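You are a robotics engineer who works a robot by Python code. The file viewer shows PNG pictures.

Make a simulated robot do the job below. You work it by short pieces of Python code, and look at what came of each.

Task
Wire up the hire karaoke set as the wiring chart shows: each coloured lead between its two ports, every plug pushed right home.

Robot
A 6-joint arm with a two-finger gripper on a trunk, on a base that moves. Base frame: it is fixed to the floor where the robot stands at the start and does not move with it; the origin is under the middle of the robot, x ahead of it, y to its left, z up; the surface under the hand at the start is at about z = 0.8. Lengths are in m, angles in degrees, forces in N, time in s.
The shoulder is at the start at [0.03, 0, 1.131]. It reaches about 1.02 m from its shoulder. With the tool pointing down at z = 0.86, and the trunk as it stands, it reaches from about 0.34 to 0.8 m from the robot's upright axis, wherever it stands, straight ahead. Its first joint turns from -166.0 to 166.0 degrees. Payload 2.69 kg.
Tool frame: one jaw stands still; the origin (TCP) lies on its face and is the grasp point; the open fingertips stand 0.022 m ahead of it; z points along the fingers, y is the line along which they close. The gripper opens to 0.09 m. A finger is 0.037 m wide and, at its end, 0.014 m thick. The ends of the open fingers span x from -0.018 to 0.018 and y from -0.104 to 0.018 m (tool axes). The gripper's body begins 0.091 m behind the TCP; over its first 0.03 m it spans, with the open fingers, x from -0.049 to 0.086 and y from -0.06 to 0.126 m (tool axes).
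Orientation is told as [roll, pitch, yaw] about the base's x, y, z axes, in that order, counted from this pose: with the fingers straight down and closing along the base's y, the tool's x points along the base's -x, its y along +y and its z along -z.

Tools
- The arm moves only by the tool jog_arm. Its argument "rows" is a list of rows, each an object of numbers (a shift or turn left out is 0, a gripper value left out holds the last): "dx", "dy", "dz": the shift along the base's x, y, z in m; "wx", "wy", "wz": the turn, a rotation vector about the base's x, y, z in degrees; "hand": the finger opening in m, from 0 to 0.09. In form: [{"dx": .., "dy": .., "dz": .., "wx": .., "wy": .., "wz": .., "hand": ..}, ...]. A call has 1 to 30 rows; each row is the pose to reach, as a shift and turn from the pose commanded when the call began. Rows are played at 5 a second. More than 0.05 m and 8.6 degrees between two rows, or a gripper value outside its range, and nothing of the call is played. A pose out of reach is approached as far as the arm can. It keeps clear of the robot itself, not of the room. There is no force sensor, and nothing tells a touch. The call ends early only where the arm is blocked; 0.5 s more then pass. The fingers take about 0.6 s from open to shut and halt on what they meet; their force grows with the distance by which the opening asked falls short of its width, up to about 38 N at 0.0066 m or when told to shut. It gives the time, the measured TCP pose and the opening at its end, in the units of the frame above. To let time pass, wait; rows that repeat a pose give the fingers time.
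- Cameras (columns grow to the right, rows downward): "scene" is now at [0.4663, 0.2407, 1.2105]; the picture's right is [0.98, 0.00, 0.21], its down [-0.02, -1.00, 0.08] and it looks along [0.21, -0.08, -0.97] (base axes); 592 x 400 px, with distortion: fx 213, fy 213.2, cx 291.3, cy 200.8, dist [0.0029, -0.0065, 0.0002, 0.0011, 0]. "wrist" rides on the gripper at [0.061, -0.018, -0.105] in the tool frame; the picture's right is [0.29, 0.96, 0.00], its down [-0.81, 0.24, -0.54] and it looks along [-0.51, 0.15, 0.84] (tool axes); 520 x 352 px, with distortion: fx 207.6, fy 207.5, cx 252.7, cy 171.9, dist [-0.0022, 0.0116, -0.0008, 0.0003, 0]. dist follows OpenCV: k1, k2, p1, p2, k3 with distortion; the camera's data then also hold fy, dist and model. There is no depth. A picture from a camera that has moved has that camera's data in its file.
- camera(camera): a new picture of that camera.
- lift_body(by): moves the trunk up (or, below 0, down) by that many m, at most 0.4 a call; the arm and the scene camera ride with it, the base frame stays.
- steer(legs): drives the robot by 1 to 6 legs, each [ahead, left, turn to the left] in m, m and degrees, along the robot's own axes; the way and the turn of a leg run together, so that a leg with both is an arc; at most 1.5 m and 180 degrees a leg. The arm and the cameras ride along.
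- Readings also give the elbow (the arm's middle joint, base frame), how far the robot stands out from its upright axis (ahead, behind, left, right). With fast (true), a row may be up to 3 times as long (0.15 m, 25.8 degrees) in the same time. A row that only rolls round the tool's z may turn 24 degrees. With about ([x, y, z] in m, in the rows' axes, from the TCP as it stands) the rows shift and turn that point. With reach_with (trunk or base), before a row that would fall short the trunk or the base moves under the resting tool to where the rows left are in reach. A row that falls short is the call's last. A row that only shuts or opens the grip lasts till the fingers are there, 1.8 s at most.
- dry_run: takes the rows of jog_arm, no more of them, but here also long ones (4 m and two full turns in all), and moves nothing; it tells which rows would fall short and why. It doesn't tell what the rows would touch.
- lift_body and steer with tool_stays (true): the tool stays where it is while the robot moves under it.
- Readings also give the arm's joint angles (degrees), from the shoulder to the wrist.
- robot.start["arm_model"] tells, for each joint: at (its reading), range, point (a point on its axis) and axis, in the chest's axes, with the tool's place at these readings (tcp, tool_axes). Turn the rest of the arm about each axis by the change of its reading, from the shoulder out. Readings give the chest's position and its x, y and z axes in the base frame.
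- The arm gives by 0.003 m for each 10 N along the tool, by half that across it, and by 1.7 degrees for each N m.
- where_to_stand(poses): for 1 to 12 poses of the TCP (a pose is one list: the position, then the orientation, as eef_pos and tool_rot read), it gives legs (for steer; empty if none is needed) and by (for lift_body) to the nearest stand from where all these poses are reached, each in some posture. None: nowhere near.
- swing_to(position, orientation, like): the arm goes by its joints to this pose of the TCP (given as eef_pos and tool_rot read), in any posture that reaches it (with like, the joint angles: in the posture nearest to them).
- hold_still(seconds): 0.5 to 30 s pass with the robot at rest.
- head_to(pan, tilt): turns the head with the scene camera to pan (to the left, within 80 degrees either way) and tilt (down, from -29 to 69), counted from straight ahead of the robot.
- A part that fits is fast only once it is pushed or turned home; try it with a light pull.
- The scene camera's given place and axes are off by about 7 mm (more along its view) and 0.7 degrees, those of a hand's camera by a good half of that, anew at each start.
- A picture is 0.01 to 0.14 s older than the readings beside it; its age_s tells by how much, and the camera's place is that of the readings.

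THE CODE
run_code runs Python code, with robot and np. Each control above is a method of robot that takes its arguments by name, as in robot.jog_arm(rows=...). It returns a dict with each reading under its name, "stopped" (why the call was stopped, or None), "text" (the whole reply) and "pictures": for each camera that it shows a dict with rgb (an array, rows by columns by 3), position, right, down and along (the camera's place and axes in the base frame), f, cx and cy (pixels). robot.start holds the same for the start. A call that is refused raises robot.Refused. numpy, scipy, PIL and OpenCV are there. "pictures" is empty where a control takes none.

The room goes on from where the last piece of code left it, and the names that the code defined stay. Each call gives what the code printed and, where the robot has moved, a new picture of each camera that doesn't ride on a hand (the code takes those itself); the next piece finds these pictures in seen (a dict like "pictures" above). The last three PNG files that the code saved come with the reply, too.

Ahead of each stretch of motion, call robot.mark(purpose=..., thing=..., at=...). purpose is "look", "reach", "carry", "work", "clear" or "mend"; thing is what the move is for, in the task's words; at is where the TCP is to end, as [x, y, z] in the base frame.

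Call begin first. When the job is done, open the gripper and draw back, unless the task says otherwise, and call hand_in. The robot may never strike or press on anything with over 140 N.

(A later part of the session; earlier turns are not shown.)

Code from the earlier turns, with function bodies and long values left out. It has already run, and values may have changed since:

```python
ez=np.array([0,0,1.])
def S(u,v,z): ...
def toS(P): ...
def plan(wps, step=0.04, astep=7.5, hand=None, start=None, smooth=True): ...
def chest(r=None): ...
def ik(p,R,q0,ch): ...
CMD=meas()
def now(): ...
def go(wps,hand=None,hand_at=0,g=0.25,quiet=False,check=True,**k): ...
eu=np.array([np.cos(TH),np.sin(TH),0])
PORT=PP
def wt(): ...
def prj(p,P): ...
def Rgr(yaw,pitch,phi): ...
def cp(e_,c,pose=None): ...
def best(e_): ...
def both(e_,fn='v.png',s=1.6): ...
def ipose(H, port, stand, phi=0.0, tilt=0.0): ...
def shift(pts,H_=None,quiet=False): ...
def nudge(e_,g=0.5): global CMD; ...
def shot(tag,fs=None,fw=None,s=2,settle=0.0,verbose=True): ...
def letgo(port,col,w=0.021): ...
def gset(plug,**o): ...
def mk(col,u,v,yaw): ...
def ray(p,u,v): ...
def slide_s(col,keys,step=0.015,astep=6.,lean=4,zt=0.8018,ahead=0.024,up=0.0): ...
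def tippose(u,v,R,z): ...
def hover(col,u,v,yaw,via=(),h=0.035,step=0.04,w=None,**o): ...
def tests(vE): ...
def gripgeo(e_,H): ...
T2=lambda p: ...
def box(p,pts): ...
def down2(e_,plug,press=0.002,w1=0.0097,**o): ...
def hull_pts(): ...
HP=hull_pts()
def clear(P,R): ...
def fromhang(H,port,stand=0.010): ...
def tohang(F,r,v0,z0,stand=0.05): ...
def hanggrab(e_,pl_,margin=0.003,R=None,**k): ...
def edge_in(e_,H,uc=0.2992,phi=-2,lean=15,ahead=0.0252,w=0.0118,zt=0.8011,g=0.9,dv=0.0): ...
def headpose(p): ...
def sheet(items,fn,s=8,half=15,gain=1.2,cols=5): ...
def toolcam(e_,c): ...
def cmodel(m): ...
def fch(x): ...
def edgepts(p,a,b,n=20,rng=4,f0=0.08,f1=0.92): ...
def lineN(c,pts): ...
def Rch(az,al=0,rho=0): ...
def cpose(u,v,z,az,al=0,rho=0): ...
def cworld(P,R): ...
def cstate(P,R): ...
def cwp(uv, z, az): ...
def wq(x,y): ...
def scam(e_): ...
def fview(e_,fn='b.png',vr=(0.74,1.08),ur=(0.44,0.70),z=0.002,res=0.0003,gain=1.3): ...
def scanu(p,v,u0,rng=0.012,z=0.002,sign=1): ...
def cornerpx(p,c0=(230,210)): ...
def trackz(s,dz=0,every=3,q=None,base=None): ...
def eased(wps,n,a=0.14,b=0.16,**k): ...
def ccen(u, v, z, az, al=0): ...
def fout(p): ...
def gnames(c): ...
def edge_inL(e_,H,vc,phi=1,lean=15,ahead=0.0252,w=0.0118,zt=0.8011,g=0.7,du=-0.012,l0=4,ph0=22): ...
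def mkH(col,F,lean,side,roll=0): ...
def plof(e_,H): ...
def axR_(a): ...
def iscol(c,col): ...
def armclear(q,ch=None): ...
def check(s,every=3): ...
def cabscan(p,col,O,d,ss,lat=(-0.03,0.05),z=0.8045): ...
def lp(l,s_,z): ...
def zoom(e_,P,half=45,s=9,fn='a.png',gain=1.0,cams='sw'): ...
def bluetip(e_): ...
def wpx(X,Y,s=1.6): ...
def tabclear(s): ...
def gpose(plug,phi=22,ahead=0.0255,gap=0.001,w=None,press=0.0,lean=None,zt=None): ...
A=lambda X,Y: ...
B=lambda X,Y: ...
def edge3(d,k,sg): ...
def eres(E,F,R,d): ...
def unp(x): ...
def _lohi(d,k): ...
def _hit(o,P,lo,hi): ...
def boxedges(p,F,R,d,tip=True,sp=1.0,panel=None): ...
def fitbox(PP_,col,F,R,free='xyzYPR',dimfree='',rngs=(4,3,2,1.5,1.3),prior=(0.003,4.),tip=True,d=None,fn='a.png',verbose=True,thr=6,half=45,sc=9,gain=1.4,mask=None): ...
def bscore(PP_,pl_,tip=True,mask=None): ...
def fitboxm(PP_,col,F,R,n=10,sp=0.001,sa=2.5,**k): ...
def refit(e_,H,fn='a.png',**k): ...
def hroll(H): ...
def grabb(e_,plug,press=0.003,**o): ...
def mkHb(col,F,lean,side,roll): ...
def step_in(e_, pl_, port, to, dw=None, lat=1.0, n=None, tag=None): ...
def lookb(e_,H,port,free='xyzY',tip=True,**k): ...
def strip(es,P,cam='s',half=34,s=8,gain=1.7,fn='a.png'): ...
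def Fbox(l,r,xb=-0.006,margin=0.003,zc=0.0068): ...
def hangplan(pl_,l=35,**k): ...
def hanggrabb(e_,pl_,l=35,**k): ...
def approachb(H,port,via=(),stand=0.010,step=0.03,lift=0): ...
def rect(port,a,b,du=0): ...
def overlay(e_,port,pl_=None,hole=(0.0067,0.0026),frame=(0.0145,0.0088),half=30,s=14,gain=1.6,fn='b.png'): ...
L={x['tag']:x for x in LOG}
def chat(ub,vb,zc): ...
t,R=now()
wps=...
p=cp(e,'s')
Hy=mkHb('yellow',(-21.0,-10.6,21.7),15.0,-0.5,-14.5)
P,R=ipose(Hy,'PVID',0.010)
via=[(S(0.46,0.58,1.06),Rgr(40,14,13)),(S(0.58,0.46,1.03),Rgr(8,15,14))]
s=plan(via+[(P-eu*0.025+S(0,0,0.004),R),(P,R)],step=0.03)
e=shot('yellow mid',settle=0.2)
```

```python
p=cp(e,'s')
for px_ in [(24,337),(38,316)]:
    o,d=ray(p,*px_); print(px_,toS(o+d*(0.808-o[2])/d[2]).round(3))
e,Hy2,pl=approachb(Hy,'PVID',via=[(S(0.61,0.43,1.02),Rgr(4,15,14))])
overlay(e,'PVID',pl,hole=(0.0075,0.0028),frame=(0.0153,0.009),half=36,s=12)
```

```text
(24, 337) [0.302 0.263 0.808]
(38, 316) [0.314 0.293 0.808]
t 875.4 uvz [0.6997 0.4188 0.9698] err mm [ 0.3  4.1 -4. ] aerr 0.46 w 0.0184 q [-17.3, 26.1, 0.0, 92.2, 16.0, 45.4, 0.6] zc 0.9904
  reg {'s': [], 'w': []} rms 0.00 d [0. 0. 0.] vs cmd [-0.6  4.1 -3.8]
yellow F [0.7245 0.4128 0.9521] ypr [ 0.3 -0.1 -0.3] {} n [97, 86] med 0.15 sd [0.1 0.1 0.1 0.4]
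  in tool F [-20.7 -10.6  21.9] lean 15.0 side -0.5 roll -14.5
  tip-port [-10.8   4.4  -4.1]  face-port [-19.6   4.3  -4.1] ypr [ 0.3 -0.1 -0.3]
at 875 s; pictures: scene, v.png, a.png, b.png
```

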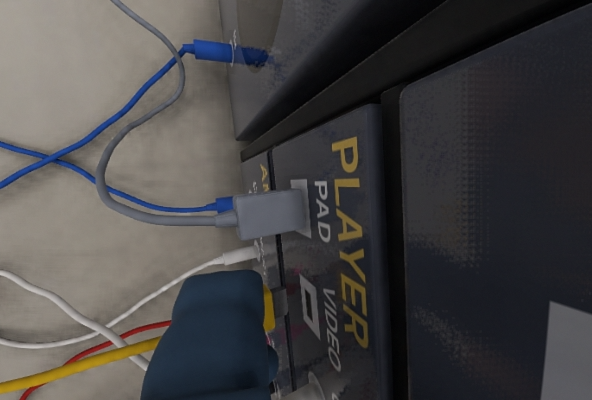

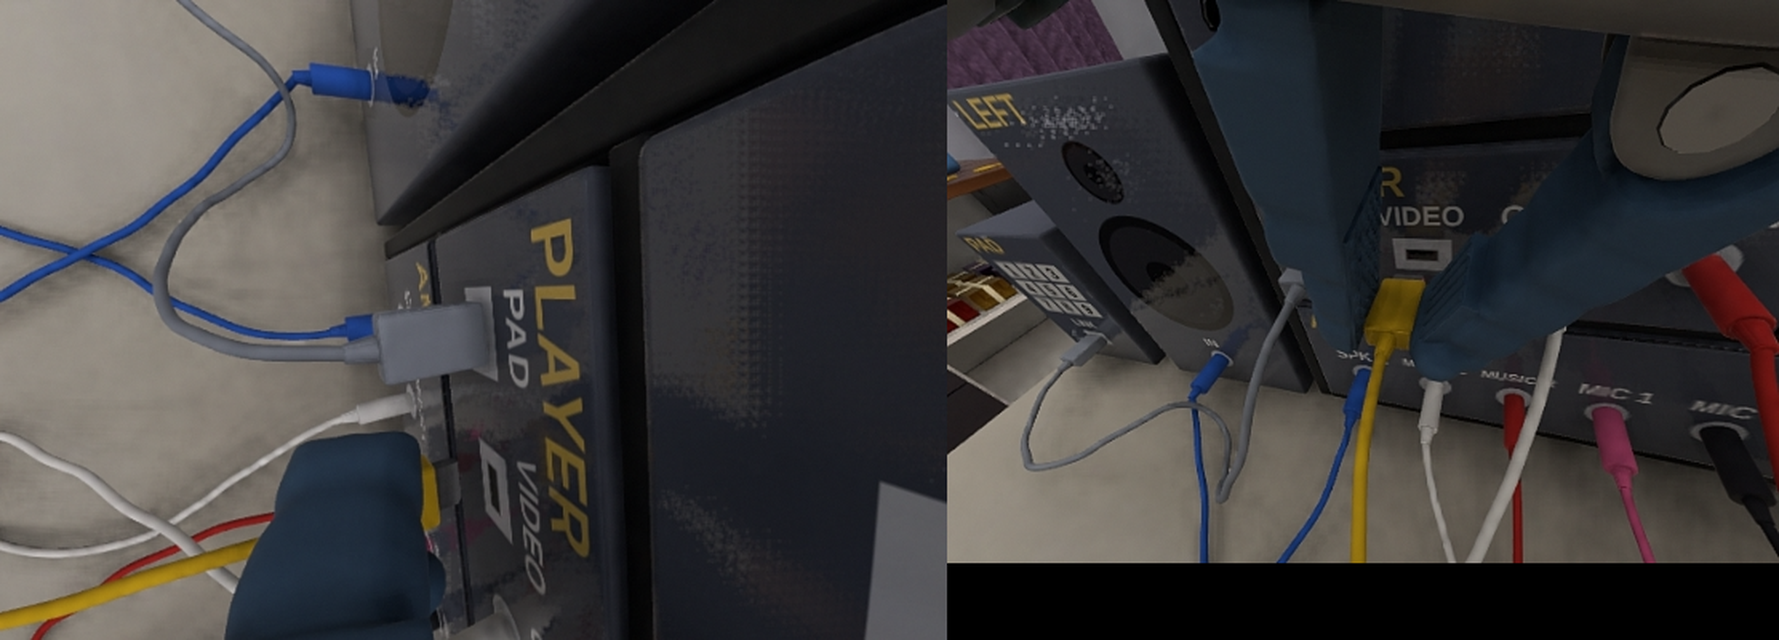

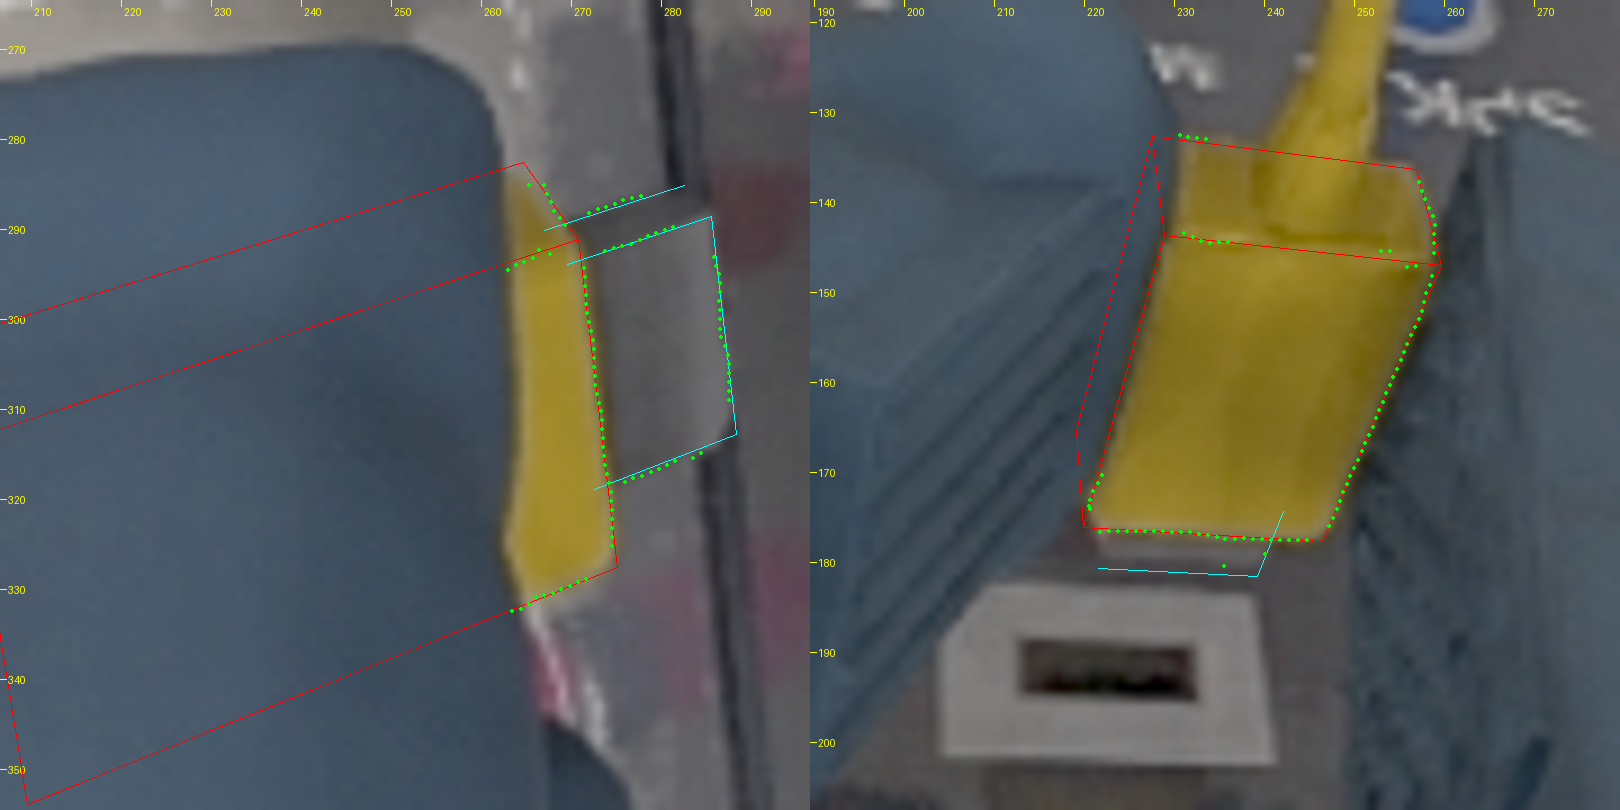

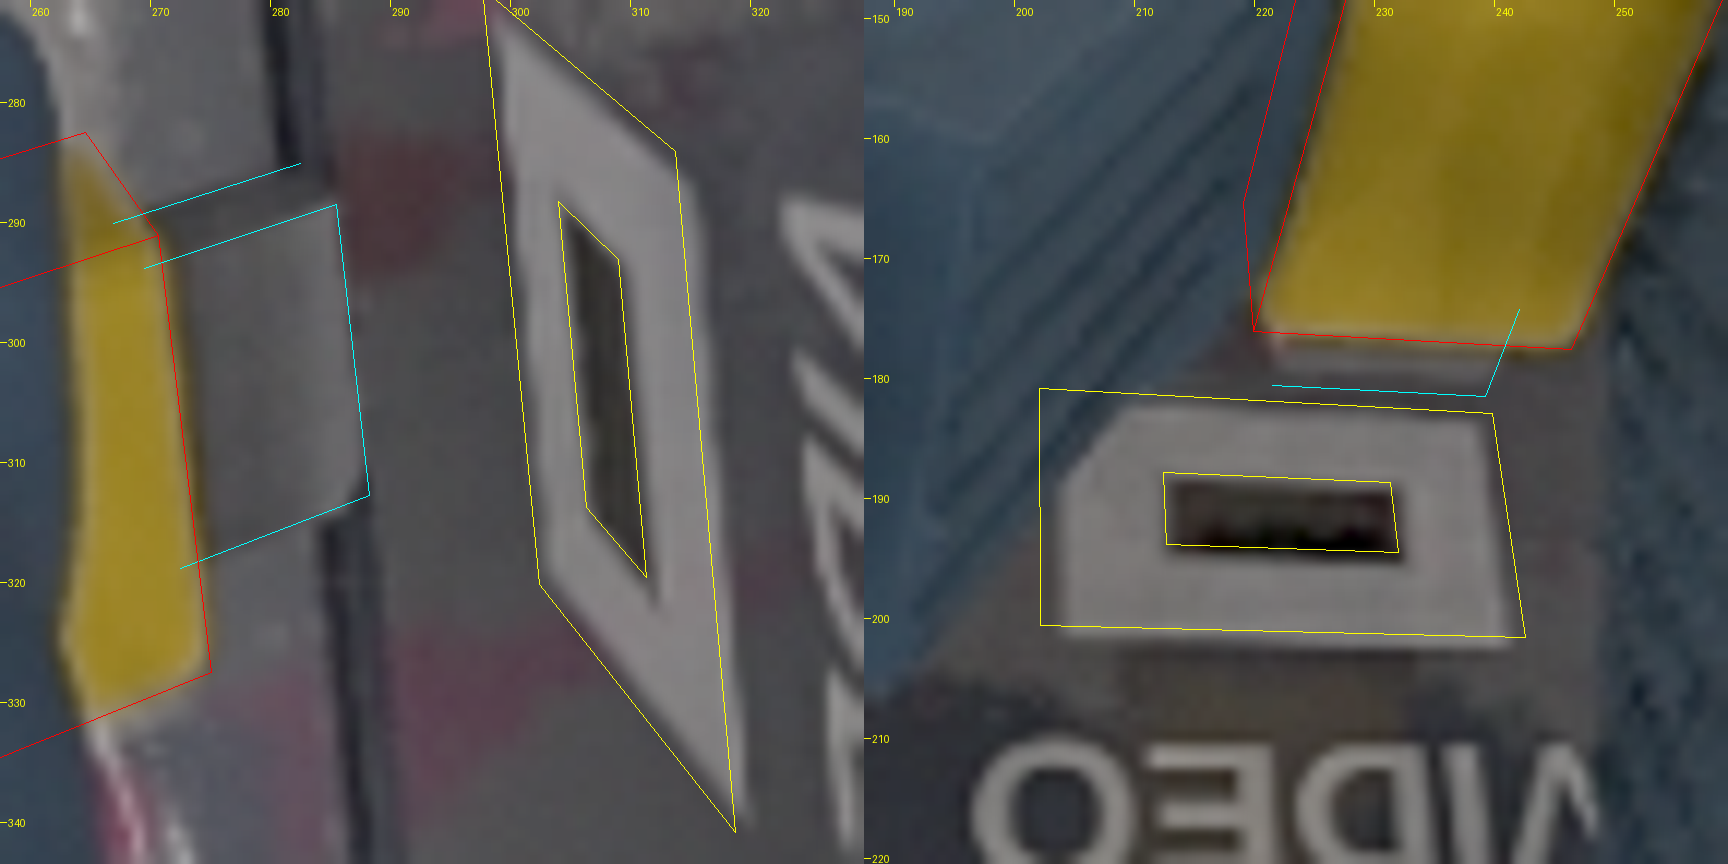

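```python
Hy=Hy2; pl_=dict(pl,tip=pl['tip']-ez*0.0004)
e=step_in(e,pl_,'PVID',-3.5,dw=(0.2,0,-0.3),n=3)
Hy,pl=lookb(e,Hy,'PVID',free='xyz',fn=None); overlay(e,'PVID',pl,hole=(0.0075,0.0028),frame=(0.0145,0.0088),half=32,s=13)
```

```text
t 876.2 uvz [0.7062 0.4122 0.9741] err mm [-0.5  1.8 -4.2] aerr 0.09 w 0.0184 q [-16.4, 26.7, 0.0, 90.7, 16.6, 46.4, 0.2] zc 0.9904
  reg {'s': [], 'w': []} rms 0.00 d [0. 0. 0.] vs cmd [-1.   1.8 -4.4]
yellow F [0.7314 0.4062 0.9561] ypr [-0.2 -0.1  0.3] {} n [88, 90] med 0.16 sd [0.1 0.1 0.1]
  in tool F [-20.8 -10.5  21.8] lean 15.0 side -0.5 roll -14.5
  tip-port [-3.9 -2.3 -0.1]  face-port [-12.7  -2.3  -0.1] ypr [-0.2 -0.1  0.3]
at 876 s; pictures: scene, b.png
```

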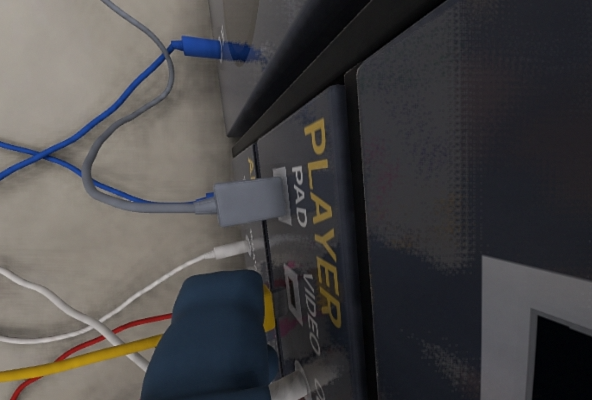

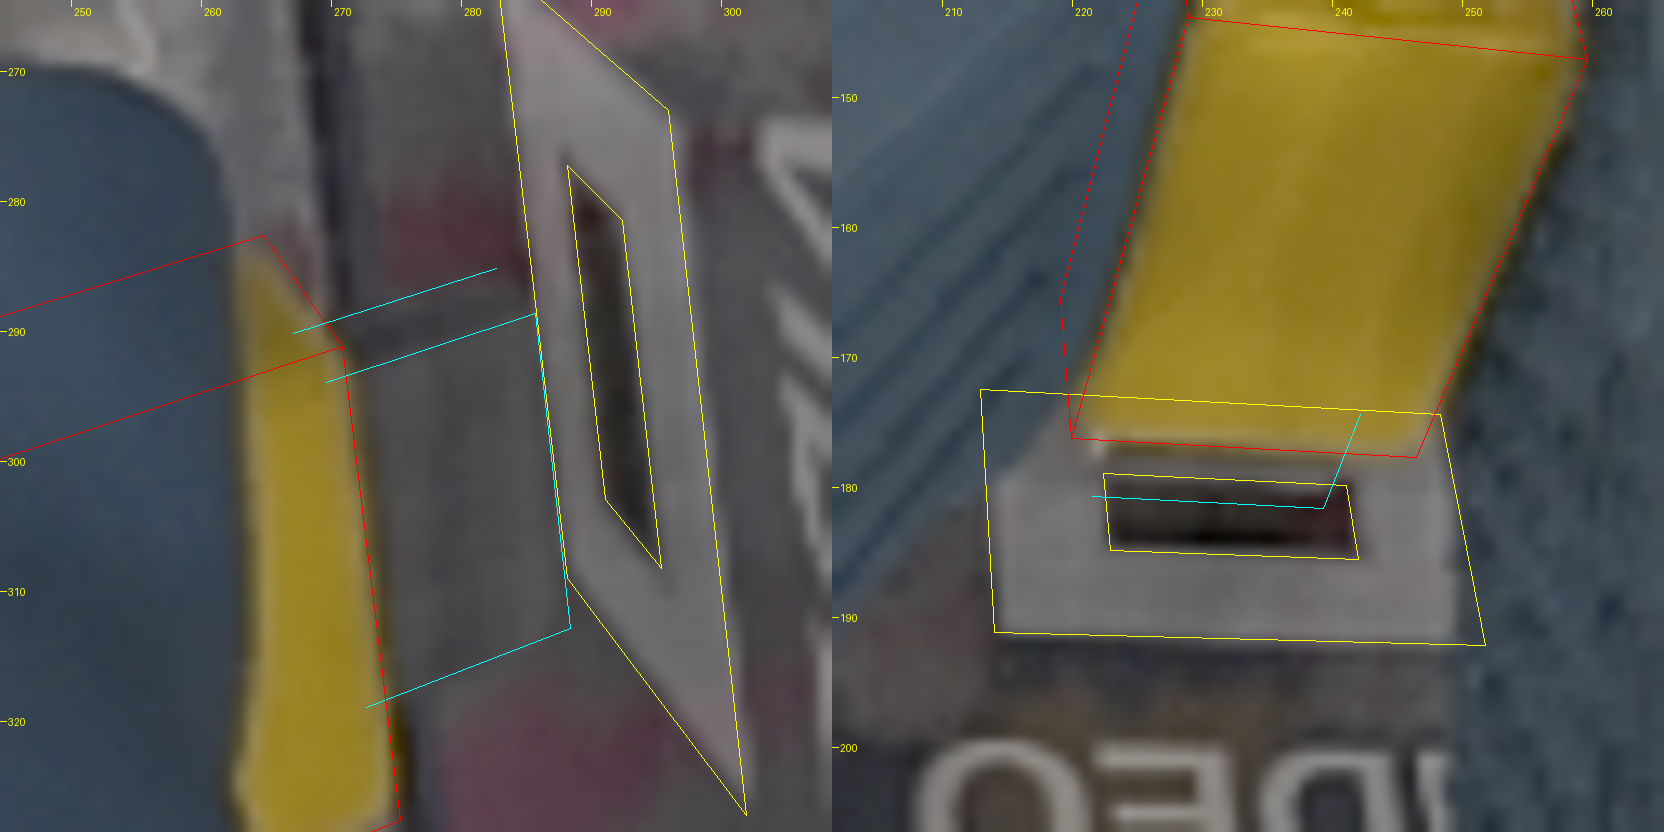

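```python
shift([(0.7,1.2,0.1),(1.5,2.3,0.2)])
e=shot('yellow at PVID'); Hy,pl=lookb(e,Hy,'PVID',free='xyz',fn=None); overlay(e,'PVID',pl,hole=(0.0075,0.0028),frame=(0.0145,0.0088),half=32,s=13)
```

```text
t 876.9 uvz [0.7076 0.413  0.9744] err mm [-0.6  0.2 -4.1] aerr 0.09 w 0.0184 q [-16.4, 26.9, 0.0, 90.3, 16.5, 46.5, 0.4] zc 0.9904
  reg {'s': [], 'w': []} rms 0.00 d [0. 0. 0.] vs cmd [-0.3  0.5 -4.4]
yellow F [0.7336 0.4071 0.9563] ypr [-0.2 -0.1  0.2] {} n [83, 81] med 0.15 sd [0.1 0.1 0.1]
  in tool F [-20.8 -10.6  21.8] lean 15.0 side -0.5 roll -14.5
  tip-port [-1.7 -1.5  0.1]  face-port [-10.5  -1.4   0.1] ypr [-0.2 -0.1  0.2]
at 877 s; pictures: scene, b.png
```

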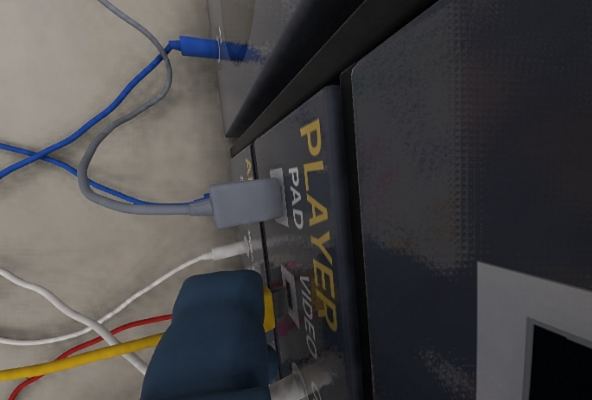

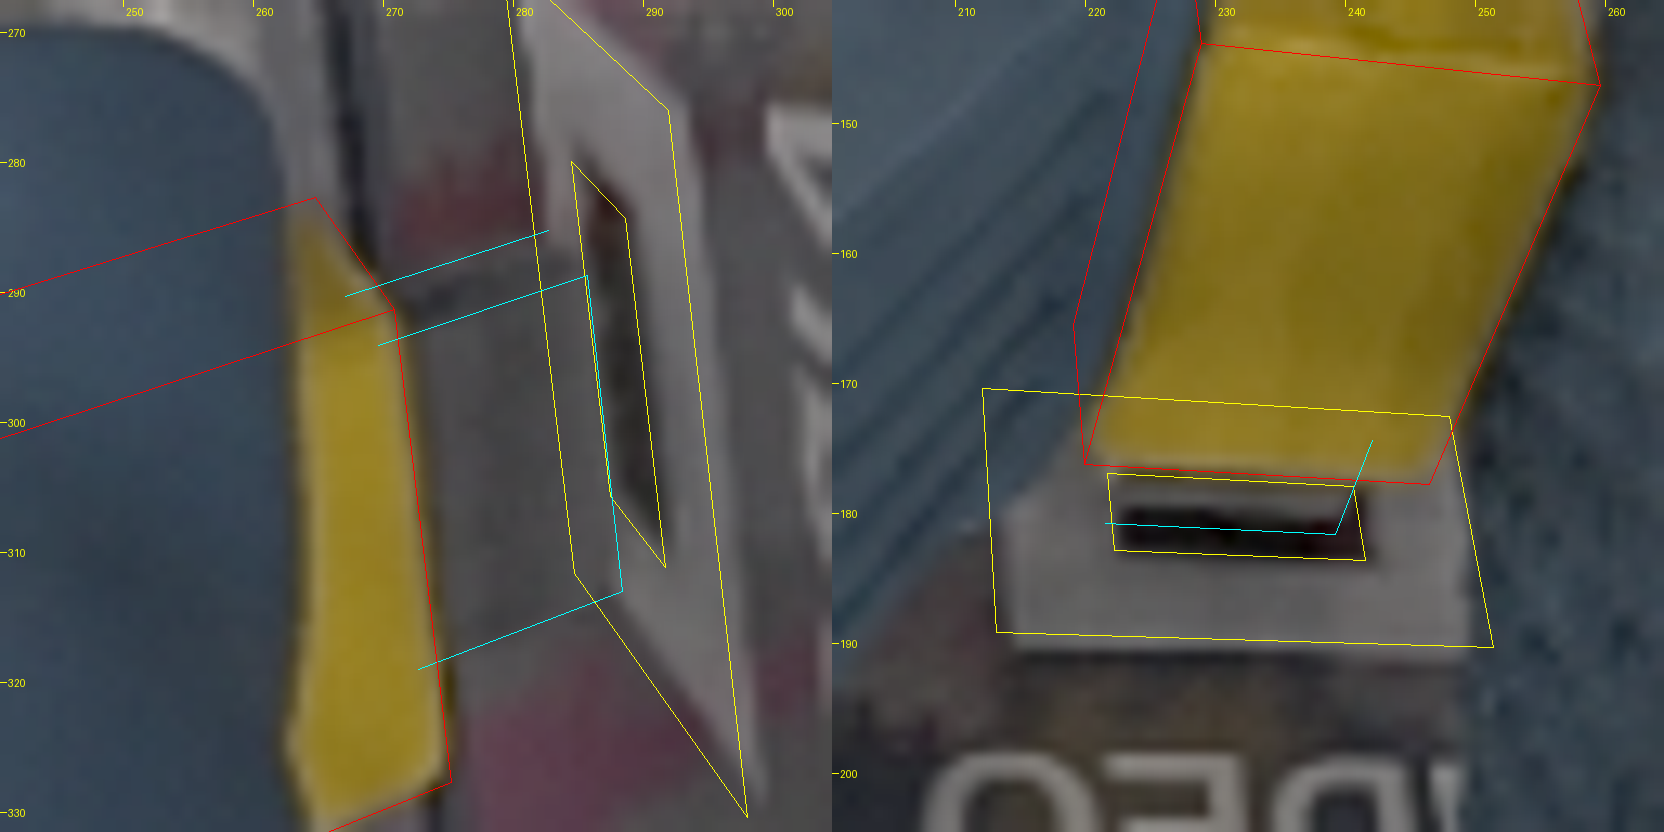

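```python
shift([(0,1.0,0.05),(0,1.9,0.1)])
e=shot('yellow at PVID'); Hy,pl=lookb(e,Hy,'PVID',free='xyz',fn=None); overlay(e,'PVID',pl,hole=(0.0075,0.0028),frame=(0.0145,0.0088),half=32,s=13)
```

```text
t 877.6 uvz [0.7085 0.4159 0.9759] err mm [ 0.3  1.3 -2.7] aerr 0.23 w 0.0184 q [-16.7, 27.0, 0.0, 90.1, 16.3, 46.6, 0.7] zc 0.9904
  reg {'s': [], 'w': []} rms 0.00 d [0. 0. 0.] vs cmd [-0.5  0.8 -4. ]
yellow F [0.7334 0.4093 0.9568] ypr [-0.1 -0.1  0.1] {} n [90, 86] med 0.15 sd [0.1 0.1 0.1]
  in tool F [-20.7 -10.6  21.8] lean 15.0 side -0.5 roll -14.5
  tip-port [-1.9  0.7  0.6]  face-port [-10.7   0.8   0.6] ypr [-0.1 -0.1  0.1]
at 878 s; pictures: scene, b.png
```

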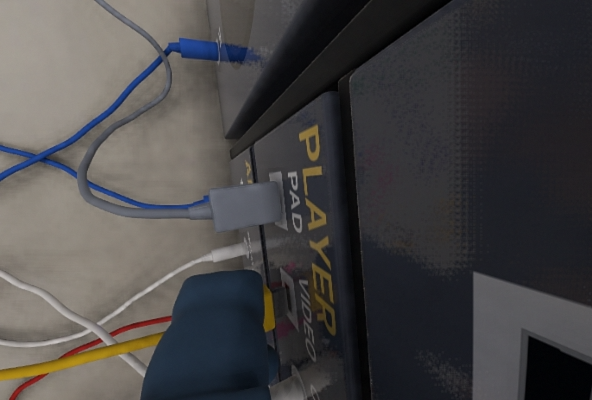

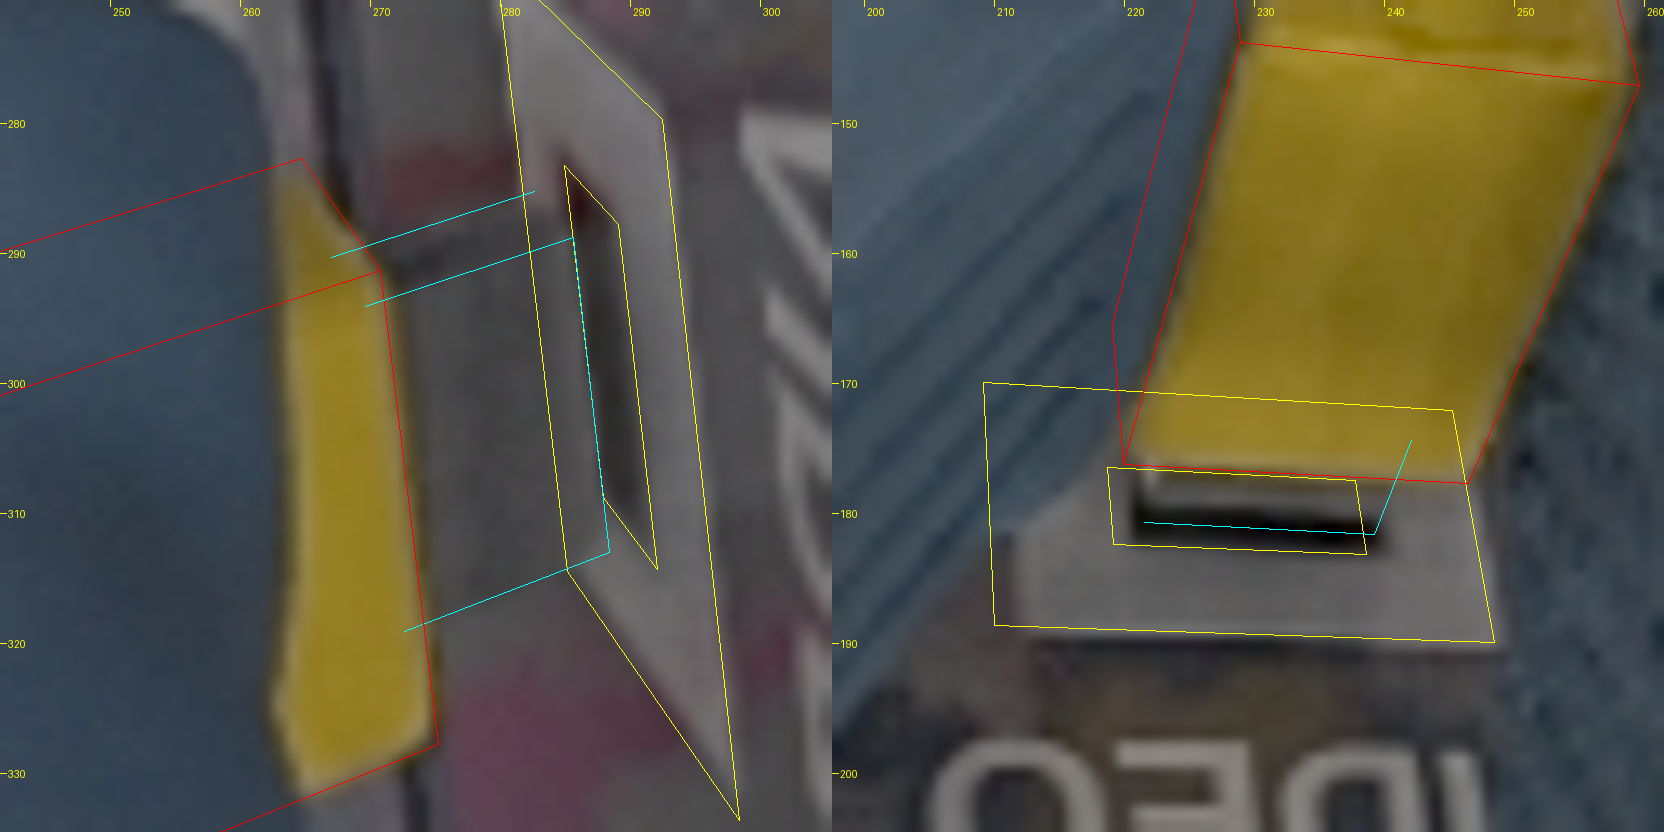

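```python
shift([(2,0.2,-0.1),(4.5,0.2,-0.1),(7,0.2,-0.1)])
e=shot('yellow in PVID'); Hy,pl=lookb(e,Hy,'PVID',free='xyzP',tip=False,fn=None); overlay(e,'PVID',pl,hole=(0.0075,0.0028),frame=(0.0145,0.0088),half=32,s=13)
```

```text
t 878.7 uvz [0.7112 0.4151 0.9754] err mm [-4.   0.2 -3.1] aerr 0.44 w 0.0184 q [-16.6, 27.9, 0.0, 88.5, 16.1, 47.5, 1.0] zc 0.9912
  reg {'s': [], 'w': []} rms 0.00 d [0. 0. 0.] vs cmd [-3.1  0.5 -3.9]
yellow F [0.7377 0.4091 0.9566] ypr [-0.2 -0.8  0.1] {} n [54, 84] med 0.15 sd [0.1 0.1 0.1 0.4]
  in tool F [-20.7 -10.7  21.8] lean 15.4 side -0.6 roll -14.5
  tip-port [2.3 0.6 0.3]  face-port [-6.5  0.6  0.4] ypr [-0.2 -0.8  0.1]
at 879 s; pictures: scene, b.png
```

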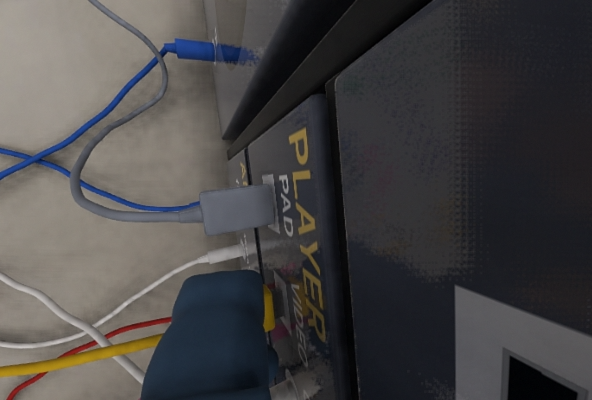

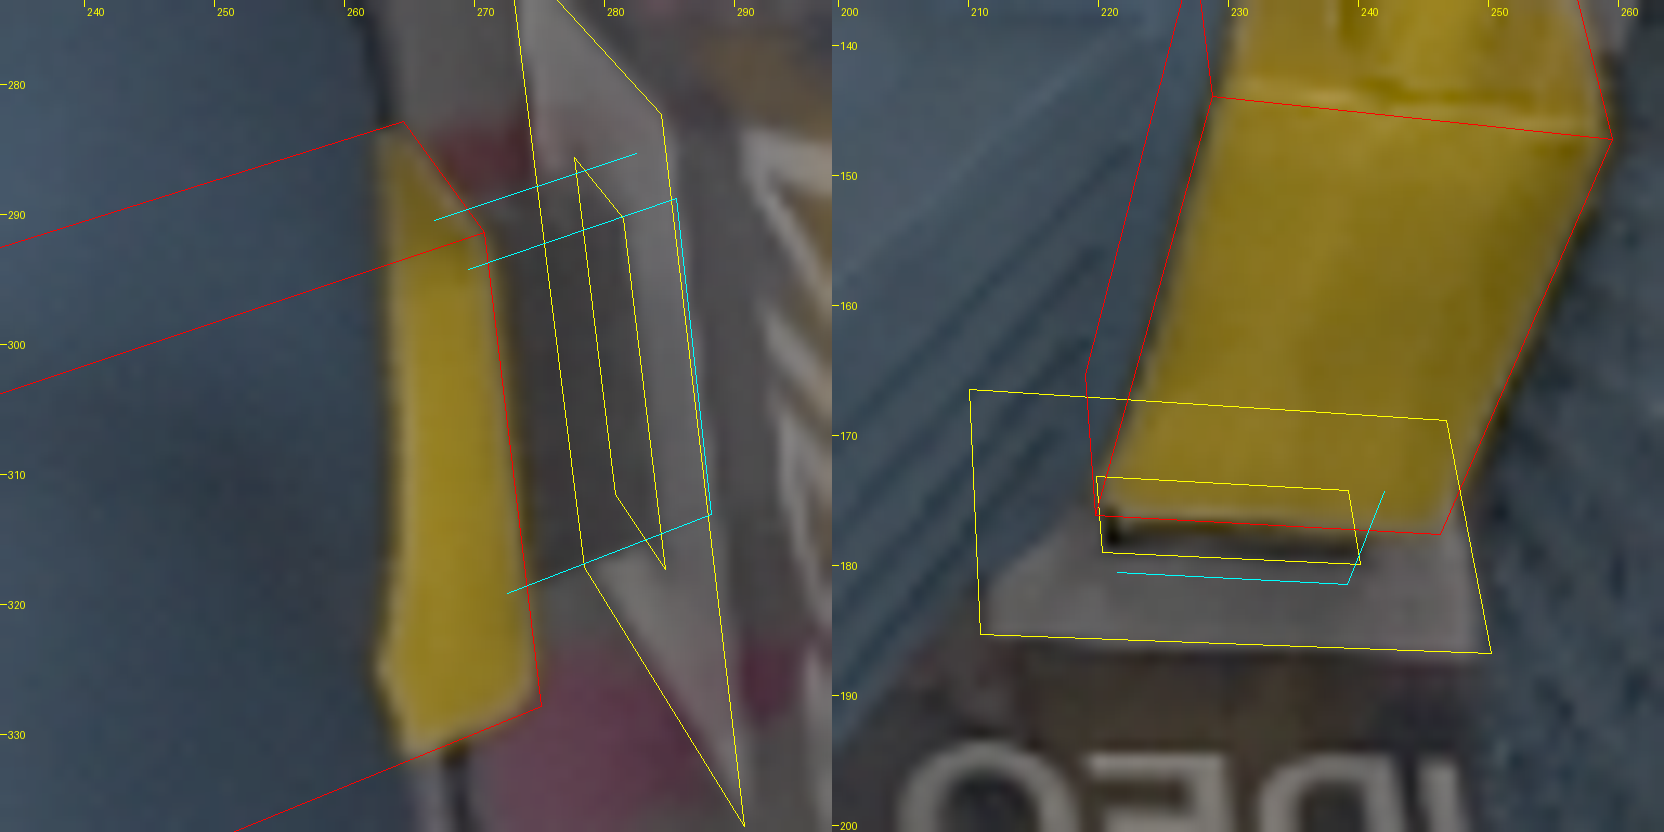

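```python
shift([(3,-0.2,0),(6,-0.2,0),(9,-0.2,0),(9,-0.2,0)])
e=shot('yellow pushed PVID'); Hy,pl=lookb(e,Hy,'PVID',free='xyzP',tip=False,fn=None); overlay(e,'PVID',pl,hole=(0.0075,0.0028),frame=(0.0145,0.0088),half=32,s=13); ep=e
```

```text
t 879.5 uvz [0.7183 0.4138 0.9752] err mm [-5.9 -0.8 -3.3] aerr 0.87 w 0.0181 q [-16.4, 29.1, 0.0, 86.6, 16.0, 48.7, 1.0] zc 0.9901
  reg {'s': [], 'w': []} rms 0.00 d [0. 0. 0.] vs cmd [-6.2 -0.3 -3.4]
yellow F [0.743  0.408  0.9572] ypr [-0.1 -1.3  0.2] {} n [51, 78] med 0.15 sd [0.1 0.1 0.1 0.5]
  in tool F [-20.3 -10.7  21.4] lean 15.5 side -0.6 roll -14.5
  tip-port [ 7.7 -0.5  0.8]  face-port [-1.1 -0.5  1. ] ypr [-0.1 -1.3  0.2]
at 880 s; pictures: scene, b.png
```

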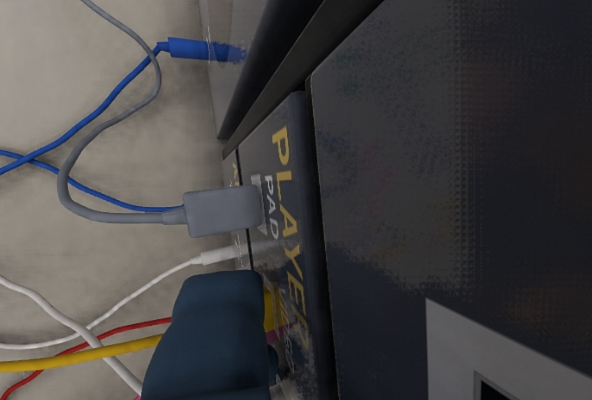

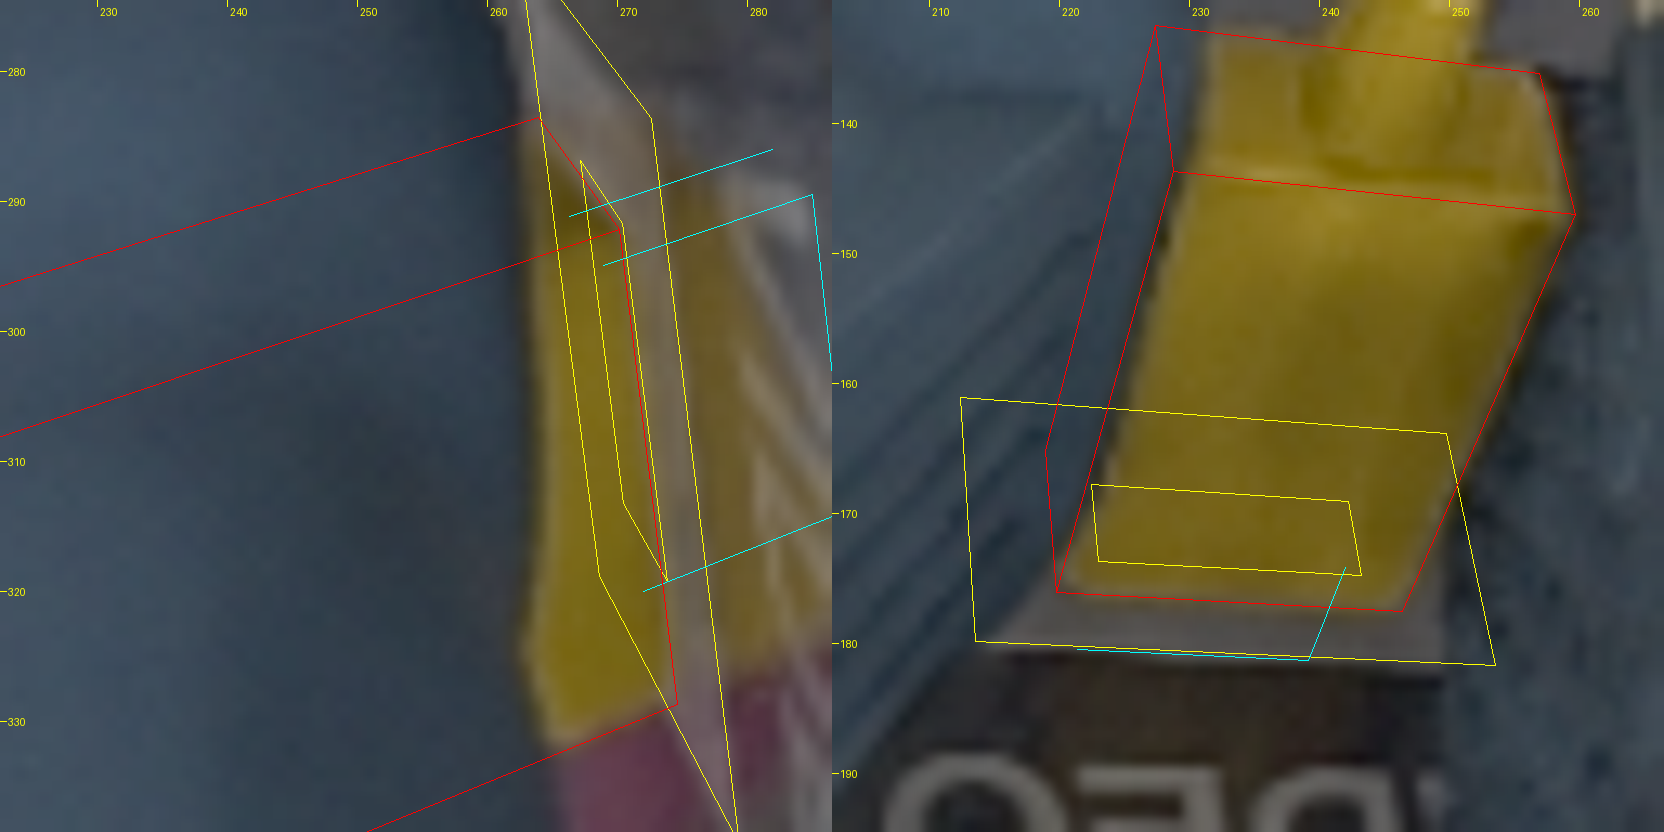

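```python
shift([(1.3,0,0),(2.5,0,0),(2.5,0,0)])
e=shot('yellow pushed2 PVID'); Hy,pl=lookb(e,Hy,'PVID',free='xyzP',tip=False,fn=None); ep2=e
strip([L['grey pushed2 LINK'],ep,ep2],PORT['LINK'],half=30,s=9)
```

```text
t 880.2 uvz [0.7185 0.4137 0.9754] err mm [-8.2 -0.9 -3.1] aerr 1.16 w 0.0181 q [-16.3, 29.4, 0.0, 86.1, 16.0, 49.2, 1.0] zc 0.9898
  reg {'s': [], 'w': []} rms 0.00 d [0. 0. 0.] vs cmd [-8.5  0.1 -3.5]
yellow F [0.7431 0.4085 0.9572] ypr [-0.  -0.6  0.2] {} n [51, 80] med 0.15 sd [0.1 0.1 0.1 0.5]
  in tool F [-20.3 -10.6  21.3] lean 14.5 side -0.4 roll -14.5
  tip-port [ 7.7 -0.   0.9]  face-port [-1.1 -0.   1. ] ypr [-0.  -0.6  0.2]
at 880 s; pictures: scene, a.png
```

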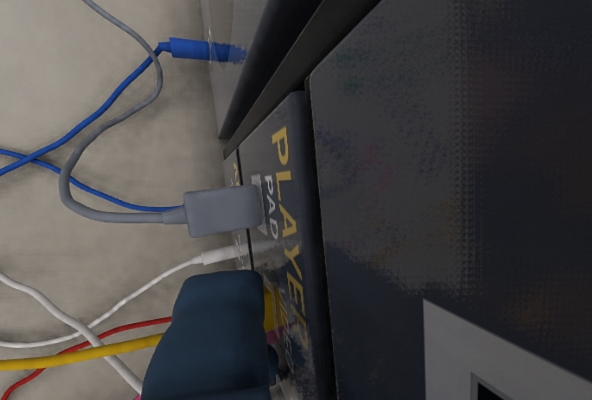

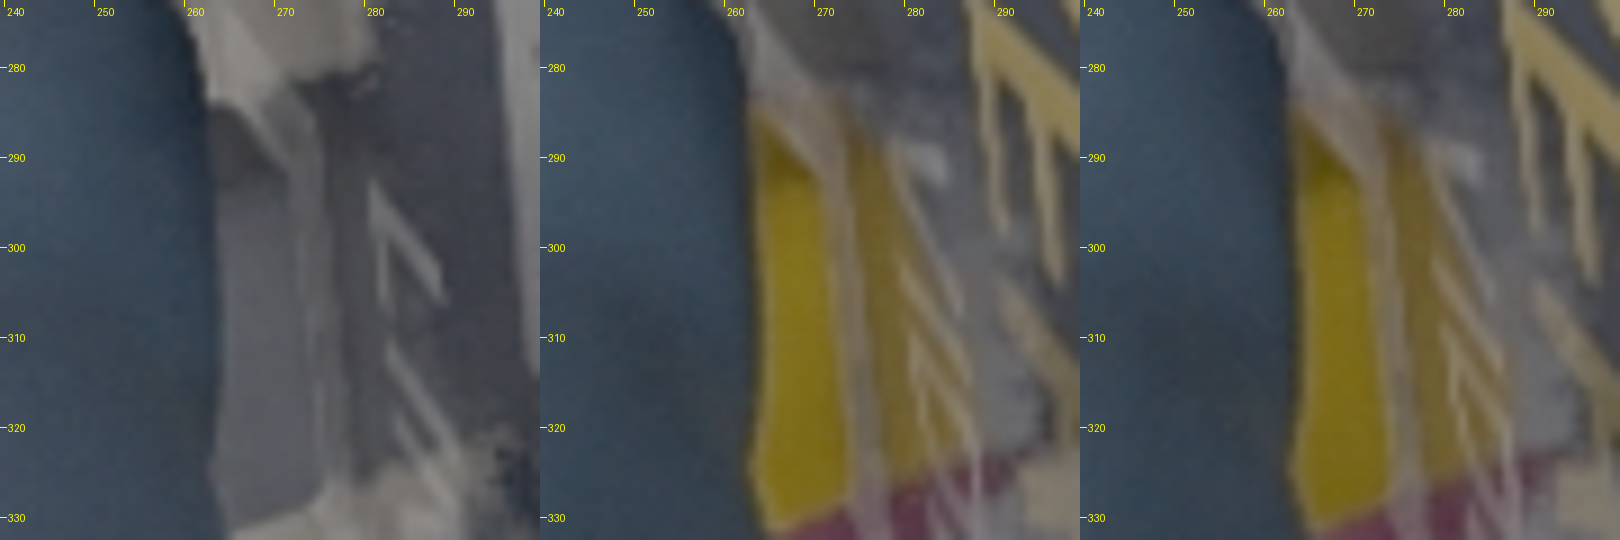

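```python
d=(toS(best(e)[0])-toS(CMD[0]))*1000; b=d[0]-1.5
shift([(b*0.55,0,0),(b,0,0)])
e=shot('yellow eased PVID'); Hy,pl=lookb(e,Hy,'PVID',free='xyzP',tip=False,fn=None)
strip([ep,ep2,e],PORT['PVID'],half=30,s=9)
```

```text
t 880.9 uvz [0.718  0.4138 0.9747] err mm [ 1.3 -0.9 -3.8] aerr 0.37 w 0.0181 q [-16.4, 28.2, 0.0, 88.2, 16.5, 47.0, 0.4] zc 0.9904
  reg {'s': [], 'w': []} rms 0.00 d [0. 0. 0.] vs cmd [ 1.8  0.2 -3.8]
yellow F [0.7439 0.4088 0.9573] ypr [-0.1  1.4  0.3] {} n [51, 82] med 0.17 sd [0.1 0.1 0.1 0.6]
  in tool F [-20.5 -10.5  21.4] lean 13.8 side -0.2 roll -14.5
  tip-port [8.6 0.2 1.4]  face-port [-0.2  0.3  1.2] ypr [-0.1  1.4  0.3]
at 881 s; pictures: scene, a.png
```

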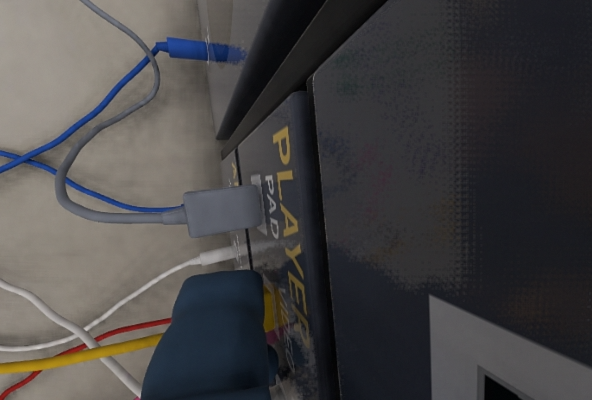

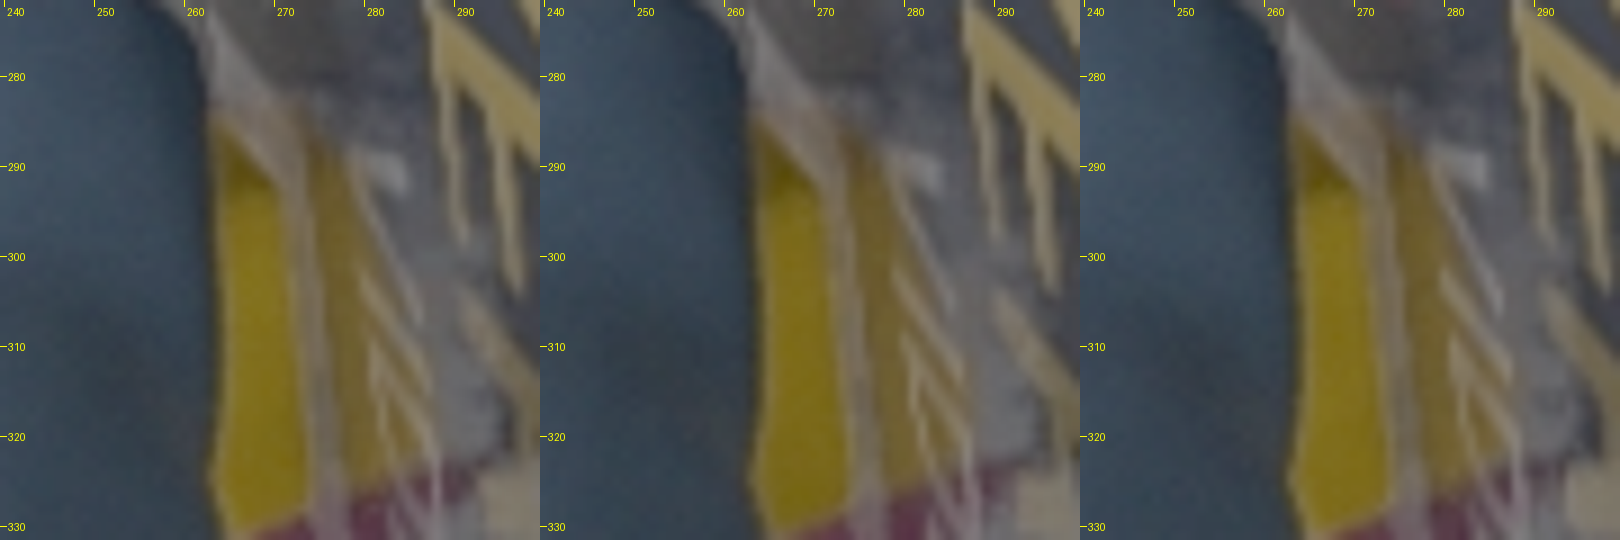

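```python
Y2g=S(0.305,0.27,0.807)
for pos,Rr_ in ((S(0.50,0.40,1.05),Rgr(-25,14,10)),(S(0.45,0.38,1.03),Rgr(-55,12,10)),(S(0.41,0.37,1.0),Rgr(-80,12,12)),(S(0.37,0.35,0.96),Rgr(-100,14,14)),(S(0.35,0.33,0.93),Rgr(-110,14,14))):
    q,er=ik(pos,Rr_,np.array([-15,10,0,120,0,55,90.]),chest()); Q=toS(pos+HP@Rr_.T)
    print(toS(pos).round(2),[prj(cp(e,c,(pos,Rr_)),Y2g)[0].round(0) for c in 'sw'],q.round(0),round(er,3),clear(pos,Rr_)[:2],np.hypot(Q[:,0]-0.05,Q[:,1]-0.28).min().round(3))
p_=mk('yellow',0.302,0.263,-112); G,G2,Rr,ax,g=gset(p_); q,er=ik(G2,Rr,np.array([-10,20,0,135,0,50,120.]),chest()); Q=toS(G2+HP@Rr.T); print(toS(G2),q.round(0),er,clear(G2,Rr),np.hypot(Q[:,0]-0.05,Q[:,1]-0.28).min().round(3))
```

```text
[0.5  0.4  1.05] [array([133., 365.]), array([ -99., -399.])] [-26.  -4.   0. 118.  -3.  48.  47.] 0.0 ('chart', np.float64(0.133)) 0.331
[0.45 0.38 1.03] [array([232., 328.]), array([72.,  4.])] [-30.  -8.   0. 125. -12.  51.  85.] 0.0 ('chart', np.float64(0.165)) 0.297
[0.41 0.37 1.  ] [array([281., 295.]), array([129.,  94.])] [-35. -10.   0. 132. -19.  51. 120.] 0.0 ('chart', np.float64(0.14)) 0.27
[0.37 0.35 0.96] [array([290., 261.]), array([179., 123.])] [-39.  -9.   0. 140. -26.  51. 149.] 0.0 ('chartlow', np.float64(0.104)) 0.238
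[0.35 0.33 0.93] [array([283., 250.]), array([203., 129.])] [-37.  -8.   0. 144. -27.  49. 160.] 0.0 ('chartlow', np.float64(0.092)) 0.219
[0.3169 0.2845 0.825 ] [-30.  12.   0. 147. -30.  40. 165.] 0.2580933760175265 ('chartfoot', np.float64(0.052), 'minz 0.874') 0.179
at 881 s; pictures: none, as the robot has not moved
```

```python
pos,Rr_=S(0.405,0.385,1.01),Rgr(-88,12,12); print([prj(cp(e,c,(pos,Rr_)),Y2g)[0].round(0) for c in 'sw'])
letgo('PVID','yellow',0.0255)
t,R=now(); r0=(t-R[:,2]*0.025-eu*0.02,R)
wps=[r0,(S(0.58,0.42,1.05),Rgr(-15,14,12)),(pos,Rr_)]
s=plan(wps,step=0.035); check(s)
robot.mark(purpose='reach',thing='yellow lead, second plug',at=S(0.317,0.285,0.825).tolist())
go(wps,step=0.035,hand=0.0245,hand_at=0.4,g=0)
e=shot('yellow2 look',settle=0.3); both(e)
```

```text
[array([298., 276.]), array([147., 113.])]
16 rows; hand ('stack', np.float64(0.022)) arm axis ('stack', np.float64(0.181)) q min [-38.  -8.   0.  90. -20.  46.   1.] max [-16.  24.   0. 130.  16.  56. 130.] max step 11.0
t 886.0 uvz [0.4054 0.3851 1.0071] err mm [ 0.4  0.1 -2.9] aerr 0.07 w 0.0252 q [-38.3, -8.4, 0.0, 130.0, -19.8, 55.3, 130.3] zc 0.991
  reg {'s': [], 'w': []} rms 0.00 d [0. 0. 0.] vs cmd [ 0.3 -0.3 -2.3]
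at 886 s; pictures: scene, v.png
```

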